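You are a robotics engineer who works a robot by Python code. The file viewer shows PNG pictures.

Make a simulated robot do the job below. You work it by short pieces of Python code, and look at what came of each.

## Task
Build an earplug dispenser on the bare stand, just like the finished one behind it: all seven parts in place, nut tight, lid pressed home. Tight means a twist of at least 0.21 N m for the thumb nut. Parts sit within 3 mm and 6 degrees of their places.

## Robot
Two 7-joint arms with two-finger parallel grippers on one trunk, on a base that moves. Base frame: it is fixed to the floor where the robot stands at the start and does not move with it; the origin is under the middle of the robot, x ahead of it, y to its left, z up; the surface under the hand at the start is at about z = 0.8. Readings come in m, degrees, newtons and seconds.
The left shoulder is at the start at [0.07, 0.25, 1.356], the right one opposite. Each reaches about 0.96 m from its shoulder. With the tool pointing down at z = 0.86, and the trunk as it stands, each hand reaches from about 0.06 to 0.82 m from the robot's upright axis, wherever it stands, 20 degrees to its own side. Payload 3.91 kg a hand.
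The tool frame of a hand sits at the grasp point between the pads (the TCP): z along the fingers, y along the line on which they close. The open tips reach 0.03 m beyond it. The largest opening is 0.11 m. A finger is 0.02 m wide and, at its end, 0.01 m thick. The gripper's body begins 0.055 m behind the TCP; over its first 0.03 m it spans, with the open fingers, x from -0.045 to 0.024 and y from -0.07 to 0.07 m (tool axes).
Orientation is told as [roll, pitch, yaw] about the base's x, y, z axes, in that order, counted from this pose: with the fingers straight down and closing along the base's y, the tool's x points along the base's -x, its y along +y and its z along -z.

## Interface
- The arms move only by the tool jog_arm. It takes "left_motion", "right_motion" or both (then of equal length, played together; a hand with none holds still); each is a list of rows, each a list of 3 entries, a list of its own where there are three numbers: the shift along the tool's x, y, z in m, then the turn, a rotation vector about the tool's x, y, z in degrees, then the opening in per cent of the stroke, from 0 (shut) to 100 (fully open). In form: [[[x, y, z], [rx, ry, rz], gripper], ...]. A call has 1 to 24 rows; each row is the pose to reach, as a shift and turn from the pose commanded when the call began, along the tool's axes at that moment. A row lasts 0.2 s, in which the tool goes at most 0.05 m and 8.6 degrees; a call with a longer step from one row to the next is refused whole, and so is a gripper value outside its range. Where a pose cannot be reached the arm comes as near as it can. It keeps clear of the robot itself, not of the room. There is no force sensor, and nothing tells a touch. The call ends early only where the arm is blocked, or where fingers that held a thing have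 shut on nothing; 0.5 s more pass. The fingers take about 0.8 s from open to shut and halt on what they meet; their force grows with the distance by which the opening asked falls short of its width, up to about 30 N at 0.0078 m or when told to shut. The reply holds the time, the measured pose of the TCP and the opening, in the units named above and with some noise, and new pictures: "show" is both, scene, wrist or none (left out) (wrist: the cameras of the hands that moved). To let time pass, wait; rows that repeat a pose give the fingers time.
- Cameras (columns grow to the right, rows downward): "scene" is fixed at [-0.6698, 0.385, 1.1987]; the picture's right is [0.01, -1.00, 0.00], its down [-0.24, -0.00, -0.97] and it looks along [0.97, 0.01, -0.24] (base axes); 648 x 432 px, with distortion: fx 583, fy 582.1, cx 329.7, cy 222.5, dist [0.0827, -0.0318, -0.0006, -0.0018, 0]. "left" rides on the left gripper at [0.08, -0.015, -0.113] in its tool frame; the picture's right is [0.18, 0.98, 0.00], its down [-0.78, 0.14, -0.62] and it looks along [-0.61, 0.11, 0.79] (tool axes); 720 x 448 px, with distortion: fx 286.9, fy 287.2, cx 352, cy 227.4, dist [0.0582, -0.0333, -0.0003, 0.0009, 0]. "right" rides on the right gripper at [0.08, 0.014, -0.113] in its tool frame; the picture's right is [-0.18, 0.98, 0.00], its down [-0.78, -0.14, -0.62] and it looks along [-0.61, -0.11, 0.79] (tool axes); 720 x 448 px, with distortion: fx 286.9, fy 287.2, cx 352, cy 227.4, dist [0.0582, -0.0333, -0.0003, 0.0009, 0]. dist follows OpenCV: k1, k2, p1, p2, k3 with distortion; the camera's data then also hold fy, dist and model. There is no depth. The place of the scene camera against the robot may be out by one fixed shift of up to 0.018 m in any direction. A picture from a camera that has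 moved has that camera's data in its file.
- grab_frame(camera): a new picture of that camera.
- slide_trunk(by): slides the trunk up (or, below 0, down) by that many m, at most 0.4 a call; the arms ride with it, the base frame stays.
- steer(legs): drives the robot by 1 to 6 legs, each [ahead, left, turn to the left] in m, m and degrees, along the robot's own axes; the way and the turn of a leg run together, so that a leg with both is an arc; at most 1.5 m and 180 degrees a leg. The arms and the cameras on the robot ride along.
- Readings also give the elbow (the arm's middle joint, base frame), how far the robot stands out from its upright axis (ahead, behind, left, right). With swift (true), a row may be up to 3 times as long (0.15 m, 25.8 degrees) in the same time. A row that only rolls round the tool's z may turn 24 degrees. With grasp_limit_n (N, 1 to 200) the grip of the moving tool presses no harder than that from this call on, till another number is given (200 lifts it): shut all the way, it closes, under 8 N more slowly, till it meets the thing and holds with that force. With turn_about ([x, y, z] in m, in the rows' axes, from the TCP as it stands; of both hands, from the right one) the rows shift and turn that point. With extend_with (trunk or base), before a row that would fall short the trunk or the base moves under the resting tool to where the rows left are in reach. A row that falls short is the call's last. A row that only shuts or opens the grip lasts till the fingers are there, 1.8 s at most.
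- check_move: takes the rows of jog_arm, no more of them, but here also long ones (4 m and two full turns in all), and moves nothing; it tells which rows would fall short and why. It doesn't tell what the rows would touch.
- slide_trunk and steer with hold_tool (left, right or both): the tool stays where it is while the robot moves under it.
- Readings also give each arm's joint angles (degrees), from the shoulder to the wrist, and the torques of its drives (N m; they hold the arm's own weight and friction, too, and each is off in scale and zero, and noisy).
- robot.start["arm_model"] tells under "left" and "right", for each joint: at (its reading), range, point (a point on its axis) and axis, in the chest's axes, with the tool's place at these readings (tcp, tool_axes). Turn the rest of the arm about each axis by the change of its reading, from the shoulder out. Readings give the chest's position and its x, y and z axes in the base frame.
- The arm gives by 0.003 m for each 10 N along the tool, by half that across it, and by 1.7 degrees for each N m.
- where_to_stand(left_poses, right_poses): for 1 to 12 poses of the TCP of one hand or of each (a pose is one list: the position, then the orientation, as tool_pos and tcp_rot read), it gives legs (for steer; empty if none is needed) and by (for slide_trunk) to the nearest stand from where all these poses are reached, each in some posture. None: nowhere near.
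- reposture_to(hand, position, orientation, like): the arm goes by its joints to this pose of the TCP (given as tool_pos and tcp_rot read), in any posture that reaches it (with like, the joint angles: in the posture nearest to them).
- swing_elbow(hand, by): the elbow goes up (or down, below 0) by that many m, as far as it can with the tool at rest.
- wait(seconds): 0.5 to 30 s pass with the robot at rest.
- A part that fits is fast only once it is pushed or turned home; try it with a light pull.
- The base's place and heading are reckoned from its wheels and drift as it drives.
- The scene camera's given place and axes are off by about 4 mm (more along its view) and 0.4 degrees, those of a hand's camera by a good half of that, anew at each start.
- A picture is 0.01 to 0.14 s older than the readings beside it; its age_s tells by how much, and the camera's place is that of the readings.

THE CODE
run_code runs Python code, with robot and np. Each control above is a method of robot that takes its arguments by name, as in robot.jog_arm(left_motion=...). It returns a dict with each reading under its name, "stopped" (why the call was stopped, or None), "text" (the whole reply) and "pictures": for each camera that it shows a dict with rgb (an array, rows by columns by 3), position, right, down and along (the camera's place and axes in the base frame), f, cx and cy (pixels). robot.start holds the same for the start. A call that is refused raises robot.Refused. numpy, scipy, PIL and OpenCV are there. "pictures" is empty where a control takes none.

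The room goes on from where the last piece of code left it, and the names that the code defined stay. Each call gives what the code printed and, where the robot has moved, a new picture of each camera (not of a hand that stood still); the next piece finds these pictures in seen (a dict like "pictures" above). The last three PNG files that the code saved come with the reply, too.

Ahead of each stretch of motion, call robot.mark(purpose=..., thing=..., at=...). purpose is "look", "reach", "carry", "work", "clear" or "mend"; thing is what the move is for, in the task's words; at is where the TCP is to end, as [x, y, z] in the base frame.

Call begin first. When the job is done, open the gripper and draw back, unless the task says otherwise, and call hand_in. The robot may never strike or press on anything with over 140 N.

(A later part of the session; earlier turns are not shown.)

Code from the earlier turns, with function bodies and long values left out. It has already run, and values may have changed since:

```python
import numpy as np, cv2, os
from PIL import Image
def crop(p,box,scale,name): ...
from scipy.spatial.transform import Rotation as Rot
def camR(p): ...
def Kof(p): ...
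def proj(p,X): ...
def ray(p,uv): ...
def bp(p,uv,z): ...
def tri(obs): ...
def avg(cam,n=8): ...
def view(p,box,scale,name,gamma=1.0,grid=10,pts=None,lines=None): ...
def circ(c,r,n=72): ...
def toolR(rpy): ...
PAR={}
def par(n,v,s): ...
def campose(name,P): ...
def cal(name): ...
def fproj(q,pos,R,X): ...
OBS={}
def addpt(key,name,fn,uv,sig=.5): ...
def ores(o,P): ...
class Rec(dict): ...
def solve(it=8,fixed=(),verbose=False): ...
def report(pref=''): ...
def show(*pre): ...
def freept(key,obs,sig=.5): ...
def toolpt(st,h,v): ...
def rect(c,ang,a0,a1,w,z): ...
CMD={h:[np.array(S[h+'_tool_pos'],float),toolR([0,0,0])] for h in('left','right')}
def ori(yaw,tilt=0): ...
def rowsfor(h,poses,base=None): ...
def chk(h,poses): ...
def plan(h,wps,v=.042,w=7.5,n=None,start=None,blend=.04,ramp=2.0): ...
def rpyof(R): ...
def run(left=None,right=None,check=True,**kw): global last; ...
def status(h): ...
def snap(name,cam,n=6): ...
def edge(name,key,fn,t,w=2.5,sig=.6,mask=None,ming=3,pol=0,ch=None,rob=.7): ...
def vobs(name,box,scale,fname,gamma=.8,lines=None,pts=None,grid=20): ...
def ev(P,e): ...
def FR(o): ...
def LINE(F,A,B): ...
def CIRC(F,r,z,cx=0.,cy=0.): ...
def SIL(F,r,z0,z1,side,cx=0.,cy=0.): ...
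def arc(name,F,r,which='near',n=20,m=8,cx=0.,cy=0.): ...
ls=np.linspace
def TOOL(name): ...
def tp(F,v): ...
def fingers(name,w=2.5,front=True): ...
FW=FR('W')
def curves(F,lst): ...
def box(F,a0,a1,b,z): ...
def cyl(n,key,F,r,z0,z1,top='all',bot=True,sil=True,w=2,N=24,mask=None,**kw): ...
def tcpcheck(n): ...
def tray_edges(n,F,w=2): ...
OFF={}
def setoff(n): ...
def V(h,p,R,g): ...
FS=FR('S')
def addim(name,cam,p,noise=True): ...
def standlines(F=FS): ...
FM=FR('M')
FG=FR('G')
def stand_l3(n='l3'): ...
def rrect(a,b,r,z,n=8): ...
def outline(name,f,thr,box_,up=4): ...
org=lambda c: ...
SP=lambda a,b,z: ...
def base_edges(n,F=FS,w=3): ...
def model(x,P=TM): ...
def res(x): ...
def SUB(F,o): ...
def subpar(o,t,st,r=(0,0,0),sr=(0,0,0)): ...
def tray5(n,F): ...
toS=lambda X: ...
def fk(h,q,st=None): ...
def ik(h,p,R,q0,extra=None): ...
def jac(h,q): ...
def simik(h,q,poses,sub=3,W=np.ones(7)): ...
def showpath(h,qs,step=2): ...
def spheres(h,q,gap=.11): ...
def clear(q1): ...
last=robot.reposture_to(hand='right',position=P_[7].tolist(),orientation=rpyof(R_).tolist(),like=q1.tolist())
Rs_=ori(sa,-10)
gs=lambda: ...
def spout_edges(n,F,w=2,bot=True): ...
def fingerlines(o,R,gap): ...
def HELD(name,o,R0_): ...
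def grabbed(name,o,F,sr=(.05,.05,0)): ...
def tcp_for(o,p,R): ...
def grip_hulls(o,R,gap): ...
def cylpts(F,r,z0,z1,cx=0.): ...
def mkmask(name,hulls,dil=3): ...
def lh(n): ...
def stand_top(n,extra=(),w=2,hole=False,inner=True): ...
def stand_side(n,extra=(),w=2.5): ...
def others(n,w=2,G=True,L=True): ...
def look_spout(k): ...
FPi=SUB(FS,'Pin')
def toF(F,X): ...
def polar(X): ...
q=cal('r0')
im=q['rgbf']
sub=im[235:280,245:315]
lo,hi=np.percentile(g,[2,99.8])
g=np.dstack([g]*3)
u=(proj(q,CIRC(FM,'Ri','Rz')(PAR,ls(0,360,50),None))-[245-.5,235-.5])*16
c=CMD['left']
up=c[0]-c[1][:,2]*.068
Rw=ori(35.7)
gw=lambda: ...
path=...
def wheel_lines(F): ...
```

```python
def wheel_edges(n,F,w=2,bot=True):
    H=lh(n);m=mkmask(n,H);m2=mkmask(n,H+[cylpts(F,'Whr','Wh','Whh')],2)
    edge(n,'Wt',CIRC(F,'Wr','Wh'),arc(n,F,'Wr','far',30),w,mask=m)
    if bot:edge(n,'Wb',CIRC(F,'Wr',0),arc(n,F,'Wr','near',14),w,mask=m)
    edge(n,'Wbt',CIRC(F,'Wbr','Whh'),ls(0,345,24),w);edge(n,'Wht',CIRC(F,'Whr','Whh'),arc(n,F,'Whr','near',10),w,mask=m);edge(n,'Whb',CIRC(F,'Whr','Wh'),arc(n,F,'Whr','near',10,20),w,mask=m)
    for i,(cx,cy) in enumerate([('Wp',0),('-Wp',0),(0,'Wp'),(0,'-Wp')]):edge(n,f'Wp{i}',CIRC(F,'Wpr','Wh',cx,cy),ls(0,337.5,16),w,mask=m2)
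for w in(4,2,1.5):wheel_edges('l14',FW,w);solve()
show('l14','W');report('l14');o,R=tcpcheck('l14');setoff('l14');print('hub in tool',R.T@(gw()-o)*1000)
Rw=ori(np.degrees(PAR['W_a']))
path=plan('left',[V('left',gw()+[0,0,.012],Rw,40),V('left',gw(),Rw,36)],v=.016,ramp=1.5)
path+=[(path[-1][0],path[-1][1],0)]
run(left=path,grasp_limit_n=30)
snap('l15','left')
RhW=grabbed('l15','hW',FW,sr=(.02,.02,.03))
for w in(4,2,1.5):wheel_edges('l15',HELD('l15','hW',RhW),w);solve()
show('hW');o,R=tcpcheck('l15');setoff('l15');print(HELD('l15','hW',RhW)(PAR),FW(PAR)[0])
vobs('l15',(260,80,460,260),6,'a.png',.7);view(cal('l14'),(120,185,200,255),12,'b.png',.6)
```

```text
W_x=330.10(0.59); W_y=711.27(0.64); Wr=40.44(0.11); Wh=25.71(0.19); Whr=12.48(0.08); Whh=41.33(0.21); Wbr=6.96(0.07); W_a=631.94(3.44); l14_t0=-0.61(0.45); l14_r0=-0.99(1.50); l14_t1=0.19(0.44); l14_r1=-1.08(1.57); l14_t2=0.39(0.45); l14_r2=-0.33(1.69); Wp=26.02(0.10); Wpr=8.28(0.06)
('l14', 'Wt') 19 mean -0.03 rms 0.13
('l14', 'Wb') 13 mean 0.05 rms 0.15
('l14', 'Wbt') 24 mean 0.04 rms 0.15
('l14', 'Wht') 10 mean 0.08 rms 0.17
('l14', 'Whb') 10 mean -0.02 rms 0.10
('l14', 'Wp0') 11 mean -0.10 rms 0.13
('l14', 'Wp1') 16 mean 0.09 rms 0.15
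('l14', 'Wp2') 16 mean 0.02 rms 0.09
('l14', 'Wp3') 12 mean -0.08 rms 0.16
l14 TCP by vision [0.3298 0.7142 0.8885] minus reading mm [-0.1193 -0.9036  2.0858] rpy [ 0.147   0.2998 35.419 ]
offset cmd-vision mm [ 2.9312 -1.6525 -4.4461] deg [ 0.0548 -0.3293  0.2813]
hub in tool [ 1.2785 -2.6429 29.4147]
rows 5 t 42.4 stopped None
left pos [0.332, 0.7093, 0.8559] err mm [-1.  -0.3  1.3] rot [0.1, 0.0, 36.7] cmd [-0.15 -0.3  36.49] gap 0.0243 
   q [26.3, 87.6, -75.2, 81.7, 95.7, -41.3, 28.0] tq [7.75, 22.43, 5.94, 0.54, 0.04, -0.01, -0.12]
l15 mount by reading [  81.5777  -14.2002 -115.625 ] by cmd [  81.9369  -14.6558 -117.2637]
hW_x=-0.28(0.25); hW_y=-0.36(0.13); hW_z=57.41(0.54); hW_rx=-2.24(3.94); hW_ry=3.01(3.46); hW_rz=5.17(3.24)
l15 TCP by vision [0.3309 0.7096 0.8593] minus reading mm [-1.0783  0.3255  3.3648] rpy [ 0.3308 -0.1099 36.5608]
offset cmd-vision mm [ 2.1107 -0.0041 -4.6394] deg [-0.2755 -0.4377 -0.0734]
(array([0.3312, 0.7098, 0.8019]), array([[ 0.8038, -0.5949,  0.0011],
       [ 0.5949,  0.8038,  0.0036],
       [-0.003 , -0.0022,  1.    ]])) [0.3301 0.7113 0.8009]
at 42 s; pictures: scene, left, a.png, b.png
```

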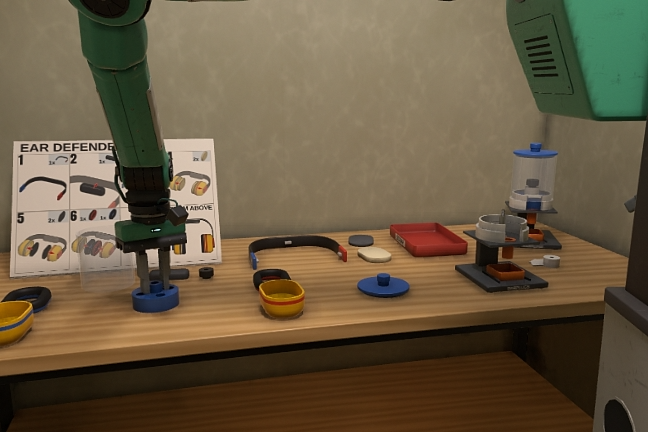

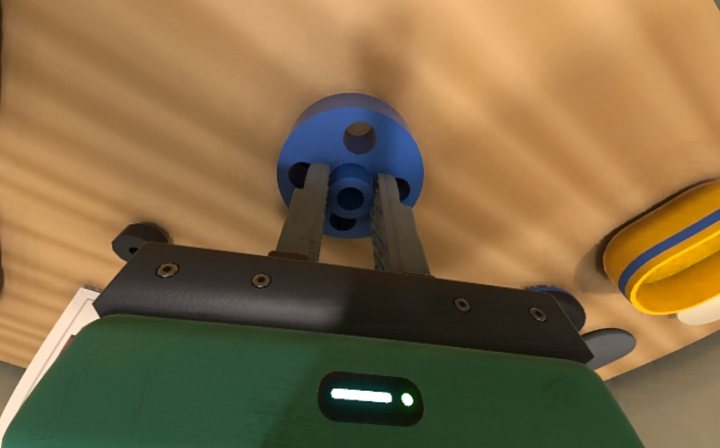

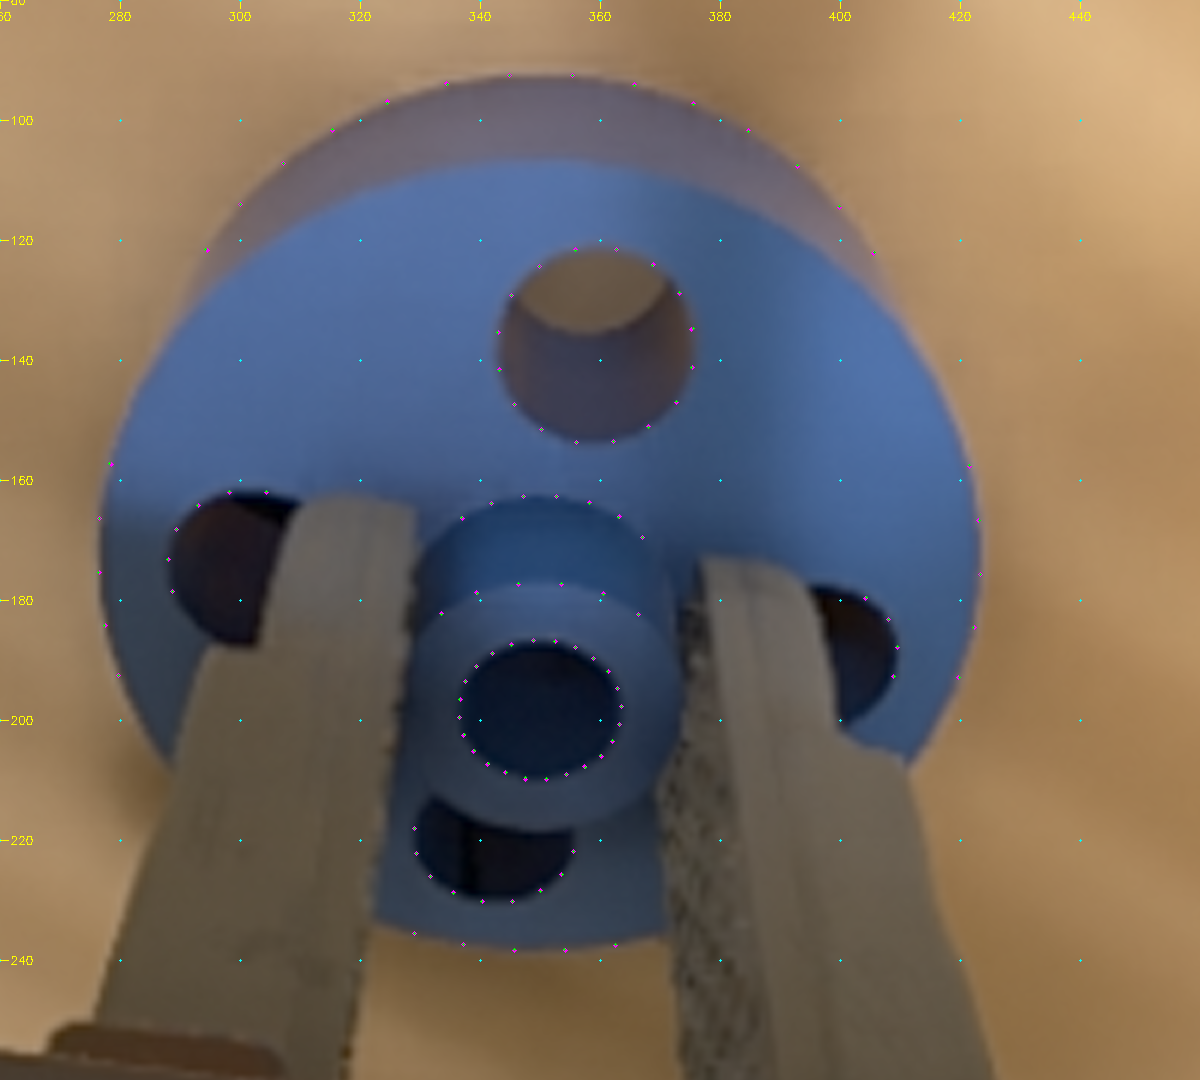

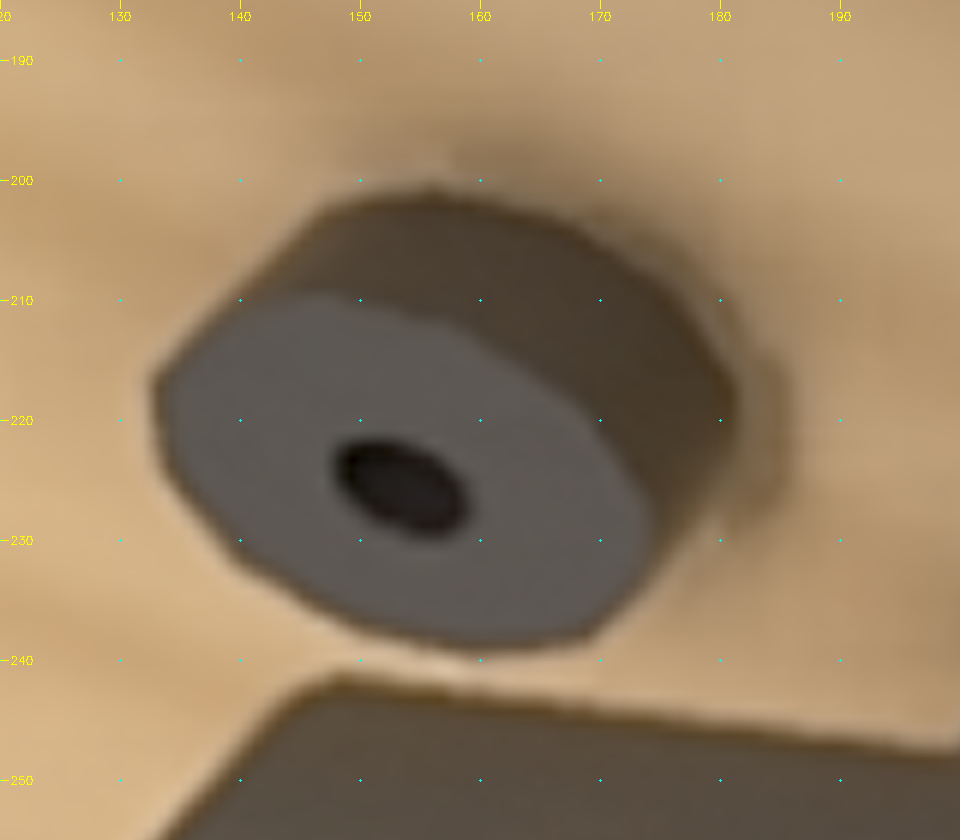

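```python
def heldR(o,Rh):return Rh@cv2.Rodrigues(np.array([PAR[o+'_r'+k] for k in'xyz']))[0]
def place(o,Rh,a,b,z,dyaw=0,g=0):
    R=FS(PAR)[1]@Rot.from_euler('z',dyaw,degrees=True).as_matrix()@heldR(o,Rh).T
    return V('left',tcp_for(o,SP(a,b,z),R),R,g)
c=CMD['left']
OFF['left']=(np.array([.0012,.0015,-.0038]),Rot.from_rotvec([-.2,-.15,0.05],degrees=True).as_matrix())
robot.mark(purpose='carry',thing='blue dosing wheel',at=SP(0,0,.1495).round(4).tolist())
w1=(c[0]+[0,-.005,.08],c[1],0);w2=place('hW',RhW,0,.12,.175);w3=place('hW',RhW,0,.005,.175)
path=plan('left',[w1,w2,w3,place('hW',RhW,0,0,.154)],v=.043,blend=.04)
run(left=path)
def look_wheel(k,side=True):
    l,r=f'l{k}',f'r{k}';snap(l,'left');snap(r,'right');FH=HELD(l,'hW',RhW)
    for w in(3,2,1.5):
        ex=[cylpts(FH,'Wr',0,'Wh')]
        stand_top(l,ex,w);wheel_edges(l,FH,w);others(l,w);stand_side(r,ex+lh(l)+[cylpts(FPi,'Pr',0,.03)],w);cyl(r,'G',FG,'Gr',0,'Gh',w=w)
        if side:cyl(r,'W',FH,'Wr',0,'Wh',top=None,w=w,mask=mkmask(r,lh(r)),sig=.9)
        solve()
    show(l+'_','hW');tcpcheck(l);setoff(l);print('wheel bottom',toS(FH(PAR)[0])*1000,'top',toS(tp(FH,[0,0,'Whh'])(PAR))*1000,'rot',Rot.from_matrix(FS(PAR)[1].T@FH(PAR)[1]).as_rotvec(degrees=True))
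    vobs(l,(230,20,470,270),4.5,'a.png',.7);vobs(r,(460,60,660,220),6,'b.png',.6,lines=curves(FH,[('Wr',0),('Wr','Wh')]))
look_wheel(16);report('l16');report('r16')
```

```text
rows 21 t 47.0 stopped None
left pos [0.4767, 0.0483, 1.011] err mm [-1.1 -0.4  2.5] rot [-0.1, -0.4, 14.0] cmd [ 0.23 -0.38 14.  ] gap 0.0243 
   q [55.2, 25.1, -73.7, 109.8, 59.8, -99.9, 91.3] tq [21.4, 1.51, 8.01, 5.91, 0.1, 0.1, -0.18]
l16 mount by reading [  79.9593  -14.8996 -114.2352] by cmd [  81.1659  -14.3886 -116.8241]
r16 mount by reading [  81.4319   13.7959 -112.9839] by cmd [  80.1199   14.9728 -113.2283]
hW_x=-0.18(0.22); hW_y=-0.37(0.09); hW_z=57.37(0.49); hW_rx=-2.29(2.84); hW_ry=3.95(2.77); hW_rz=4.27(2.41); l16_t0=0.45(0.24); l16_r0=0.27(1.03); l16_t1=-0.27(0.30); l16_r1=0.38(0.74); l16_t2=-0.36(0.25); l16_r2=-0.77(0.75)
l16 TCP by vision [0.4768 0.0486 1.0129] minus reading mm [0.1197 0.3124 1.9104] rpy [ 0.0222 -0.4075 13.7759]
offset cmd-vision mm [ 0.9911  0.1243 -4.4351] deg [0.1935 0.076  0.2264]
wheel bottom [[  0.5368   0.8416 154.7029]] top [[  0.4864   1.1591 196.1316]] rot [-0.4389 -0.0706 -0.2232]
('l16', 'Ri') 16 mean -0.17 rms 0.42
('l16', 'Ro2') 24 mean 0.05 rms 0.27
('l16', 'Dl') 4 mean -0.07 rms 0.14
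('l16', 'Dr') 4 mean -0.18 rms 0.25
('l16', 'Df') 11 mean -0.27 rms 0.67
('l16', 'Bf2') 5 mean -0.02 rms 0.12
('l16', 'Bl2') 2 mean 0.04 rms 0.05
('l16', 'Br2') 1 mean 0.29 rms 0.29
('l16', 'Wt') 15 mean -0.01 rms 0.18
('l16', 'Wb') 14 mean 0.16 rms 0.21
('l16', 'Wbt') 24 mean 0.03 rms 0.12
('l16', 'Wht') 6 mean -0.12 rms 0.21
('l16', 'Whb') 8 mean 0.08 rms 0.11
('l16', 'Wp0') 9 mean -0.09 rms 0.22
('l16', 'Wp1') 16 mean 0.00 rms 0.26
('l16', 'Wp2') 4 mean 0.02 rms 0.09
('l16', 'Wp3') 6 mean -0.03 rms 0.26
('l16', 'Gt') 24 mean 0.06 rms 0.18
('l16', 'Gbt') 10 mean -0.01 rms 0.10
('l16', 'Lt') 24 mean 0.03 rms 0.17
('r16', 'Bl') 10 mean -0.14 rms 0.27
('r16', 'Bk') 8 mean -0.08 rms 0.13
('r16', 'Dfb') 8 mean -0.07 rms 0.08
('r16', 'Dv') 3 mean -0.04 rms 0.04
('r16', 'Rt') 16 mean 0.04 rms 0.59
('r16', 'C1') 6 mean 0.01 rms 0.24
('r16', 'C2') 4 mean -0.03 rms 0.08
('r16', 'Gt') 23 mean 0.11 rms 0.30
('r16', 'Gb') 10 mean -0.10 rms 0.14
('r16', 'Gs-1') 3 mean -0.05 rms 0.39
('r16', 'Gs1') 4 mean -0.66 rms 0.68
('r16', 'Wb') 7 mean -0.02 rms 0.08
('r16', 'Ws-1') 4 mean 0.13 rms 0.14
at 47 s; pictures: scene, left, a.png, b.png
```

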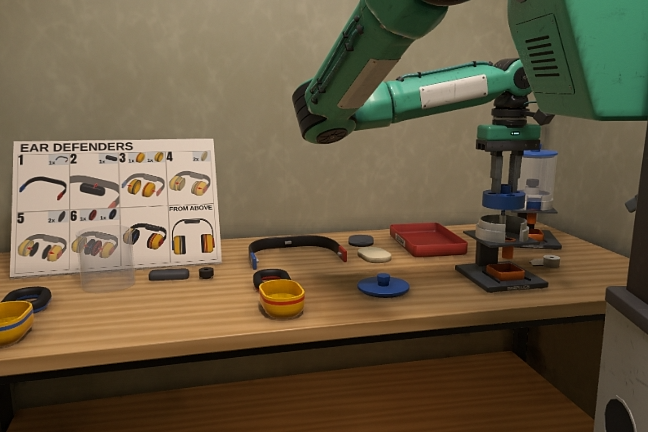

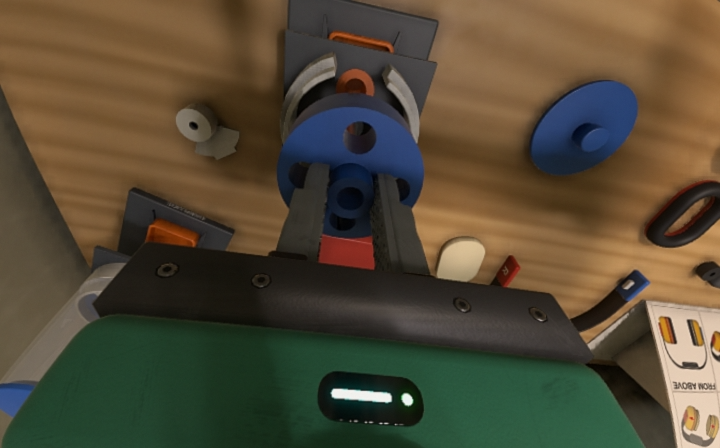

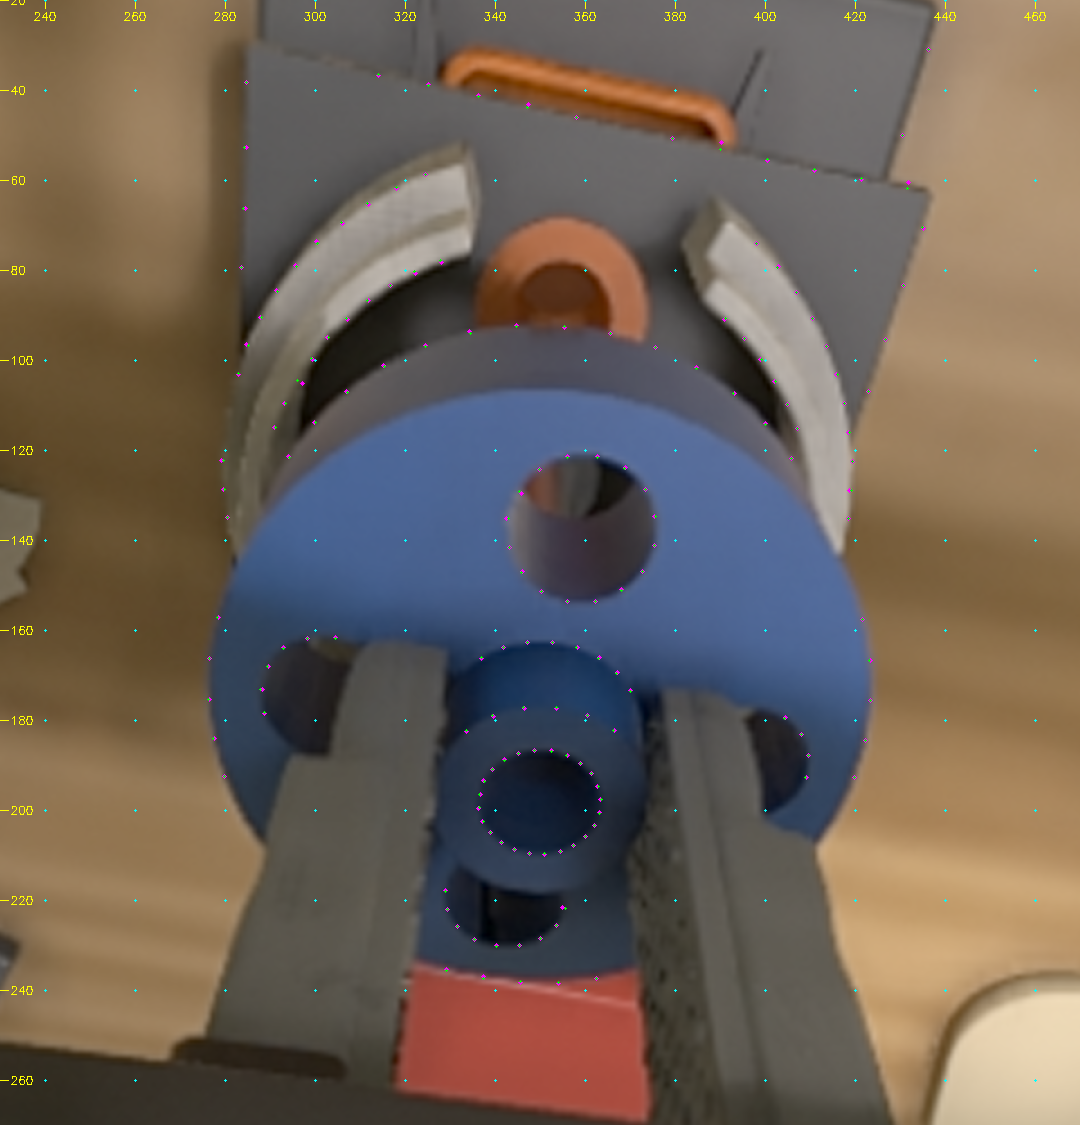

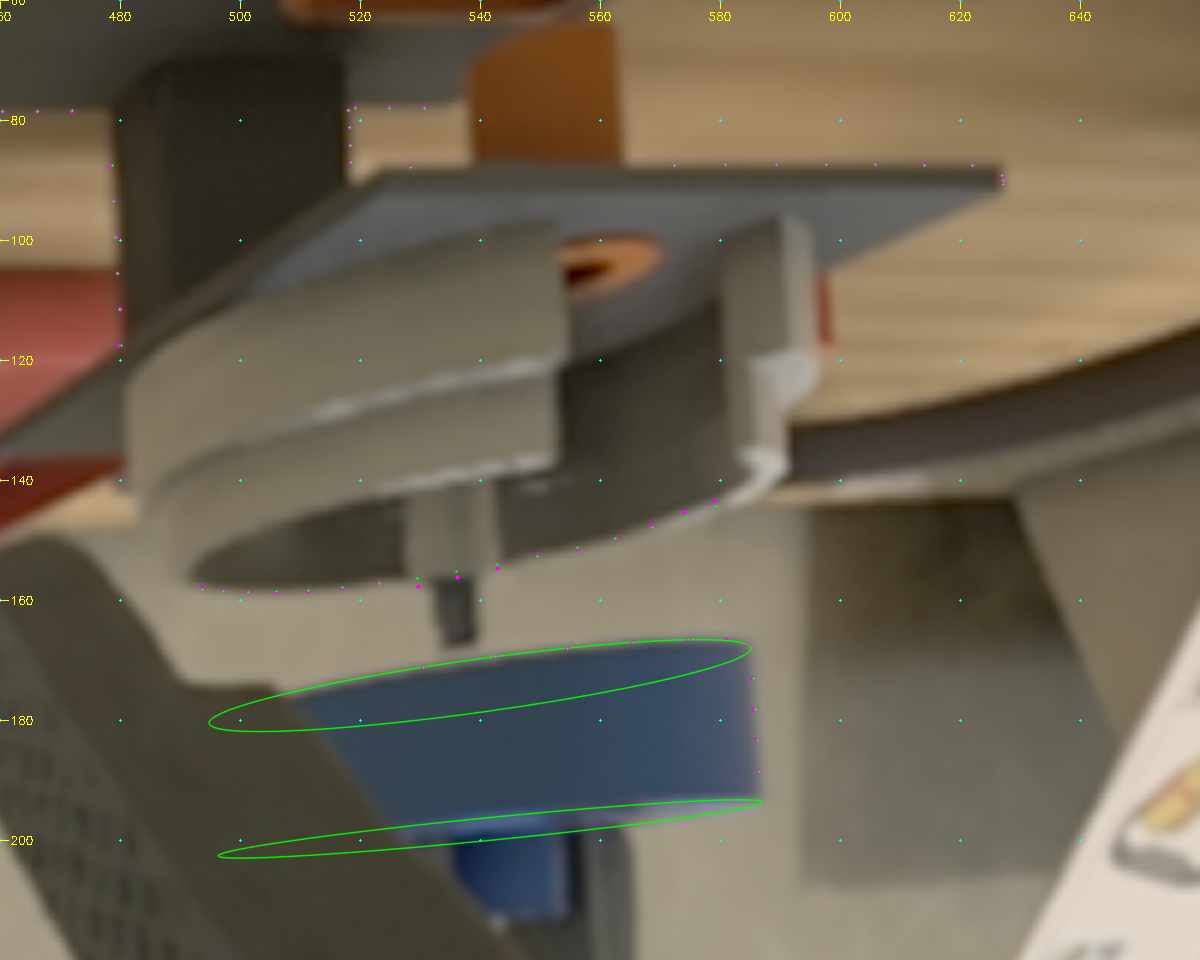

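```python
run(left=[place('hW',RhW,0,0,z) for z in(.150,.143,.137,.133,.129)])
look_wheel(17)
```

```text
rows 5 t 48.5 stopped None
left pos [0.4767, 0.0465, 0.9851] err mm [-1.  -0.9  2.3] rot [0.6, -0.4, 14.3] cmd [ 0.67 -0.31 14.22] gap 0.0243 
   q [54.1, 24.5, -76.0, 107.6, 57.9, -97.8, 91.3] tq [21.68, 1.09, 7.83, 6.33, 0.23, 0.33, -0.2]
l17 mount by reading [  80.9185  -15.7404 -114.7388] by cmd [  82.2141  -16.3067 -116.9708]
r17 mount by reading [  81.4844   13.8422 -113.0554] by cmd [  80.1283   14.8001 -113.0548]
hW_x=-0.22(0.20); hW_y=-0.37(0.08); hW_z=57.50(0.46); hW_rx=-2.25(2.34); hW_ry=4.00(2.43); hW_rz=3.96(2.00); l17_t0=0.21(0.23); l17_r0=-0.09(1.00); l17_t1=0.00(0.28); l17_r1=-0.66(0.70); l17_t2=0.01(0.23); l17_r2=-0.61(0.72)
l17 TCP by vision [0.4765 0.0461 0.9874] minus reading mm [-0.1822 -0.4319  2.3302] rpy [ 0.7805 -0.438  14.2409]
offset cmd-vision mm [ 1.1481  1.311  -4.6561] deg [-0.1412  0.0959 -0.0202]
wheel bottom [[ -0.3139  -0.8022 129.1167]] top [[ -0.3838  -1.0357 170.5953]] rot [ 0.3223 -0.0972  0.2378]
at 48 s; pictures: scene, left, a.png, b.png
```

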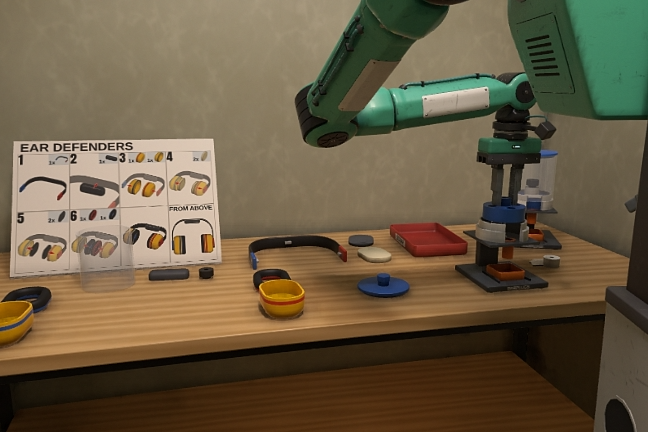

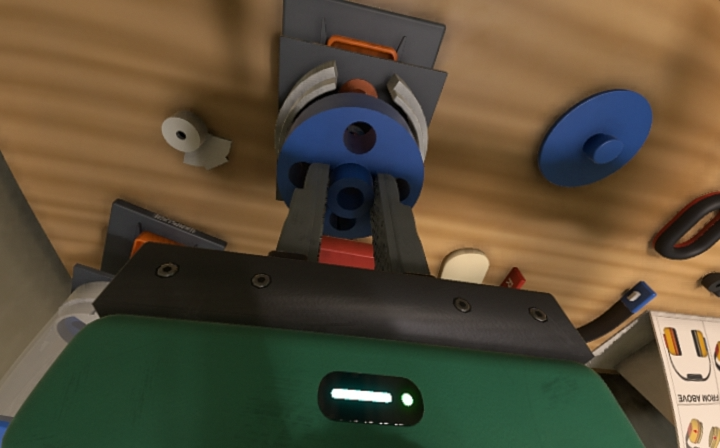

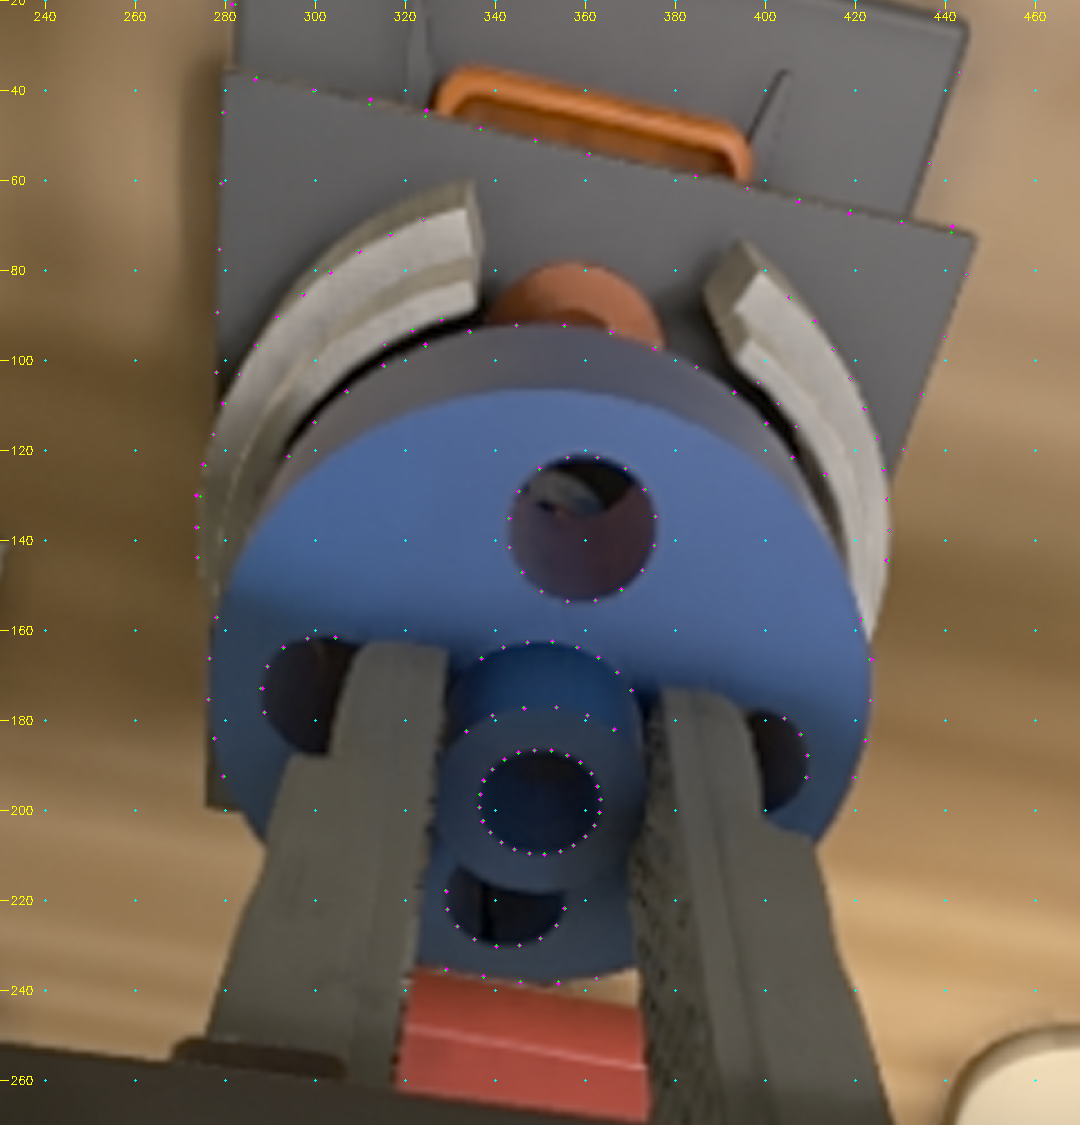

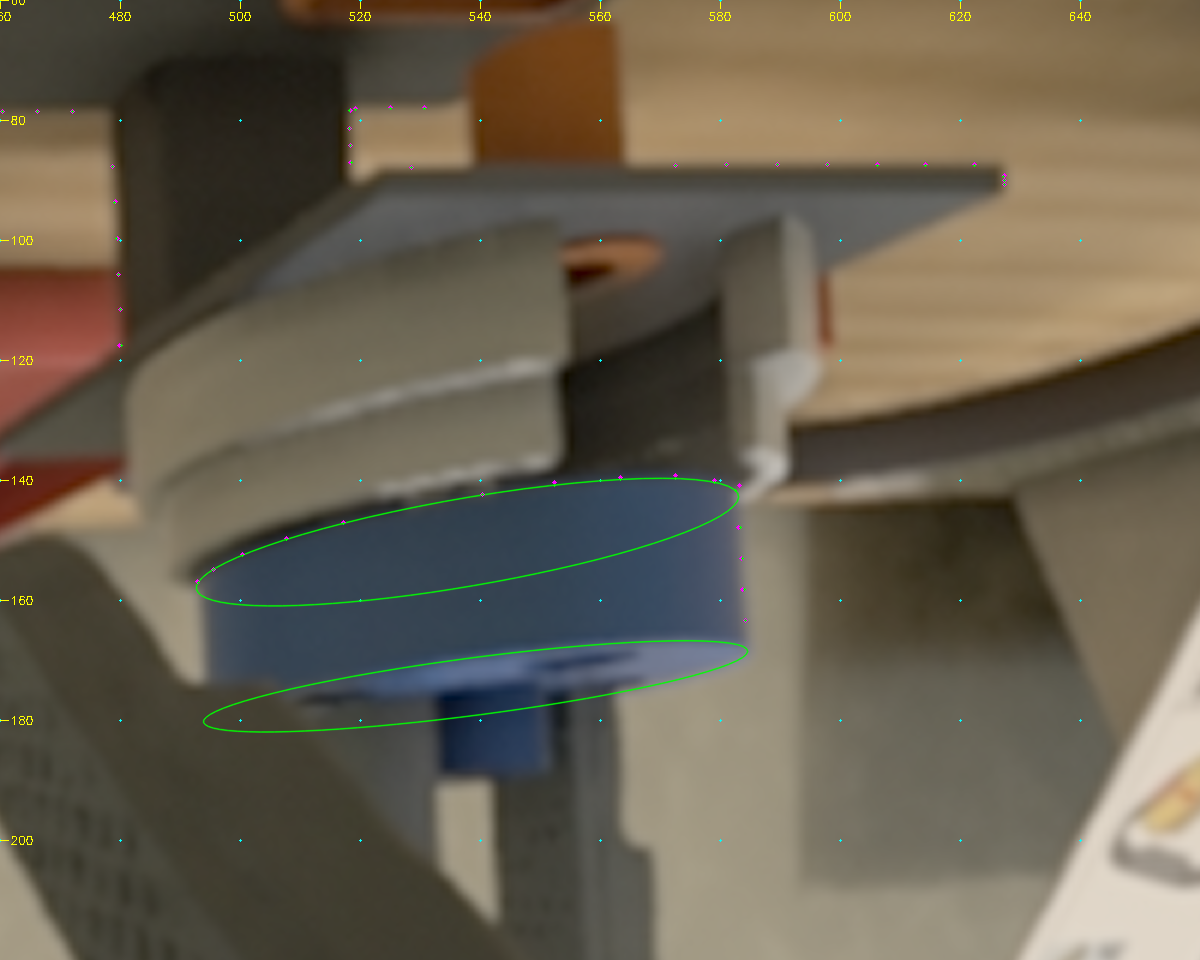

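```python
run(left=[place('hW',RhW,0,-.0003,z) for z in(.125,.116,.106,.097,.0908)])
look_wheel(18,side=False)
```

```text
rows 5 t 49.8 stopped None
left pos [0.4779, 0.0457, 0.9478] err mm [ 0.  -2.6  3.3] rot [0.4, -0.2, 14.2] cmd [ 0.34 -0.21 13.99] gap 0.0243 
   q [51.5, 24.6, -77.5, 104.8, 54.9, -94.0, 89.2] tq [18.58, 1.35, 6.27, 5.21, 0.19, 0.27, -0.21]
l18 mount by reading [  81.9583  -14.4568 -115.4905] by cmd [  82.4542  -17.3689 -118.853 ]
r18 mount by reading [  80.5909   13.345  -112.1333] by cmd [  79.3647   14.4834 -112.699 ]
hW_x=-0.23(0.20); hW_y=-0.36(0.08); hW_z=57.50(0.46); hW_rx=-2.00(2.14); hW_ry=3.12(2.25); hW_rz=3.92(1.77); l18_t0=0.74(0.20); l18_r0=0.02(0.98); l18_t1=-0.03(0.26); l18_r1=0.94(0.64); l18_t2=0.44(0.20); l18_r2=-0.34(0.66)
l18 TCP by vision [0.4766 0.0465 0.9505] minus reading mm [-1.3365  0.7509  2.75  ] rpy [ 0.4294 -0.2434 13.9873]
offset cmd-vision mm [ 1.3022  1.8305 -6.0901] deg [-0.0896  0.0098 -0.0019]
wheel bottom [[-0.3394 -0.7937 92.1985]] top [[ -0.3062  -0.7827 133.6947]] rot [-0.0151  0.0459  0.0017]
at 50 s; pictures: scene, left, a.png, b.png
```

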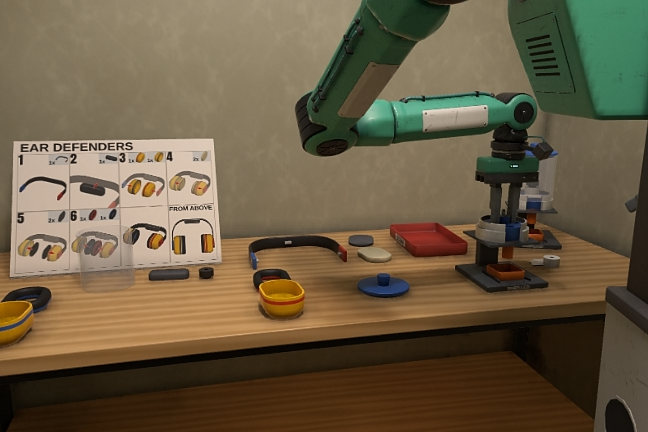

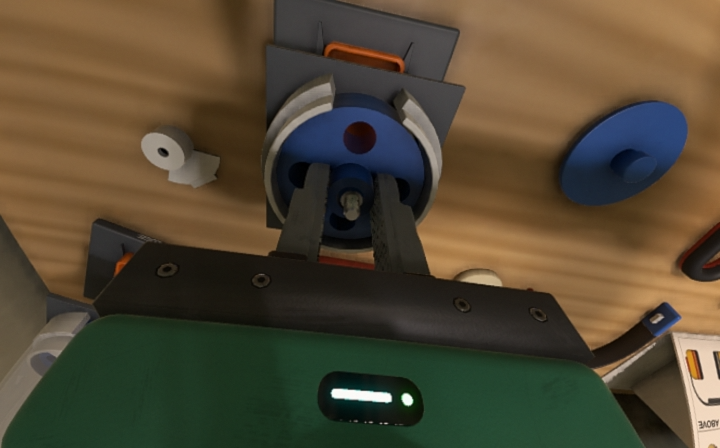

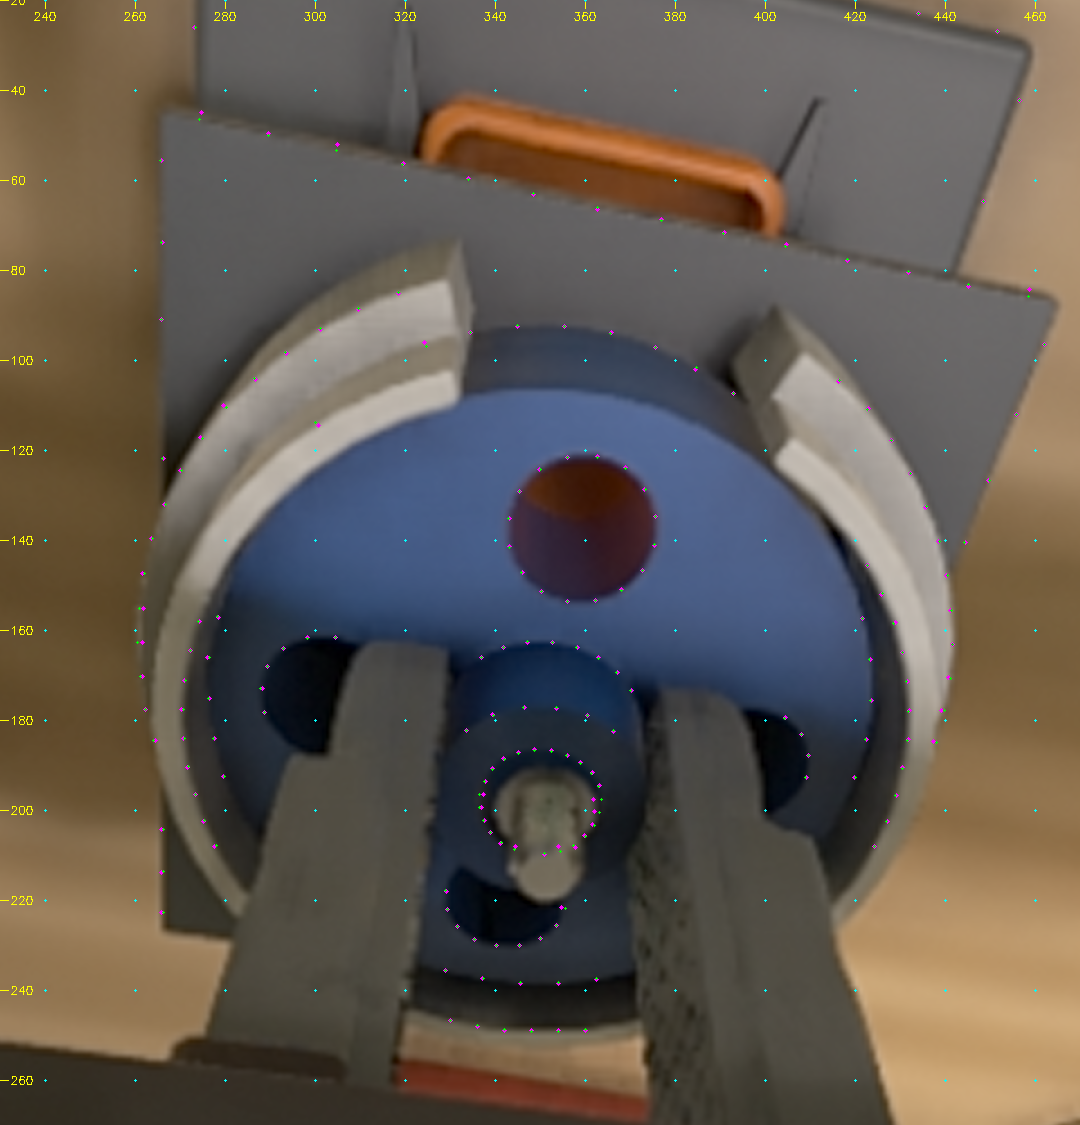

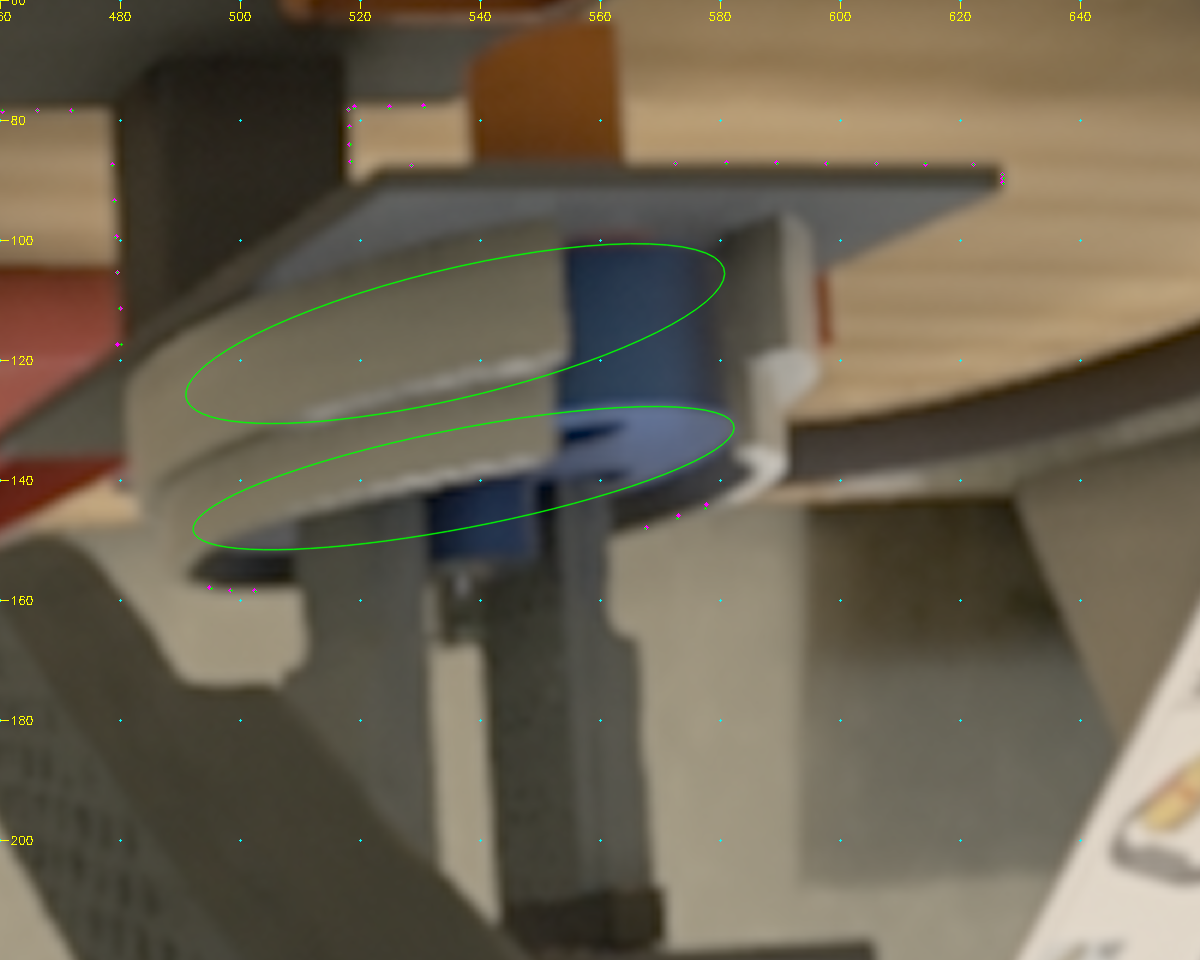

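```python
def ortho(name,F,z,half,fname,gamma=.7,ppm=10,c=(0,0)):
    q=cal(name);o,R=F(PAR);n=int(2*half*1000*ppm);g=(np.arange(n)-n/2)/ppm/1000
    X,Y=np.meshgrid(g+c[0],-g+c[1]);P=o+np.c_[X.ravel(),Y.ravel(),np.full(n*n,ev(PAR,z))]@R.T
    u=fproj(q,q['position'],camR(q),P).reshape(n,n,2).astype(np.float32)
    im=cv2.remap(q['rgbf'].astype(np.float32),u[...,0],u[...,1],cv2.INTER_CUBIC);im=(np.clip(im/255,0,1)**gamma*255).astype(np.uint8).copy()
    for x in range(-200,201,10):
        for y in range(-200,201,10):cv2.circle(im,(int(n/2+(x-c[0]*1000)*ppm),int(n/2-(y-c[1]*1000)*ppm)),3 if x==0 or y==0 else 1,(0,255,255),-1)
    Image.fromarray(im).save(fname)
FG2=lambda P:(FG(P)[0],Rot.from_euler('z',P['Ga']).as_matrix())
par('Ga',np.radians(46.9),.1)
ortho('l18',FG2,.003,.055,'a.png');ortho('l10',FG2,.003,.055,'b.png');ortho('l18',FS,'Rz',.055,'c.png')
print(last['text'])
```

```text
t: 49.8
left_tool_pos: [0.4779, 0.0457, 0.9478]
left_tcp_rot: [0.4, -0.2, 14.2]
left_finger_gap: 0.0243
left_joint angles: [51.5, 24.6, -77.5, 104.8, 54.9, -94.0, 89.2]
left_joint torques: [18.58, 1.35, 6.27, 5.21, 0.19, 0.27, -0.21]
left_elbow: [0.3658, 0.3975, 1.1289]
right_tool_pos: [0.3847, -0.2081, 0.9956]
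right_tcp_rot: [-7.5, -51.1, 33.5]
right_finger_gap: 0.1101
right_joint angles: [-28.7, 2.8, 2.7, 140.2, 24.5, -63.9, -30.4]
right_joint torques: [-1.26, 1.54, 0.17, 6.98, 0.24, 0.64, 0.2]
right_elbow: [-0.1039, -0.2708, 0.9954]
left joints allow a turn about the tool's z of: [270.0, -110.0]
trunk travel left (down, up): [-0.791, 0.149]
robot x, y, heading: [-0.0005, 0.0012, 0.4]
stands out: [0.524, 0.29, 0.47, 0.324]
chest position: [0.002, 0.0002, 1.3556]
chest axes: [[1.0, 0.0, -0.0017], [0.0, 1.0, -0.0001], [0.0017, 0.0001, 1.0]]
at 50 s; pictures: a.png, b.png, c.png
```

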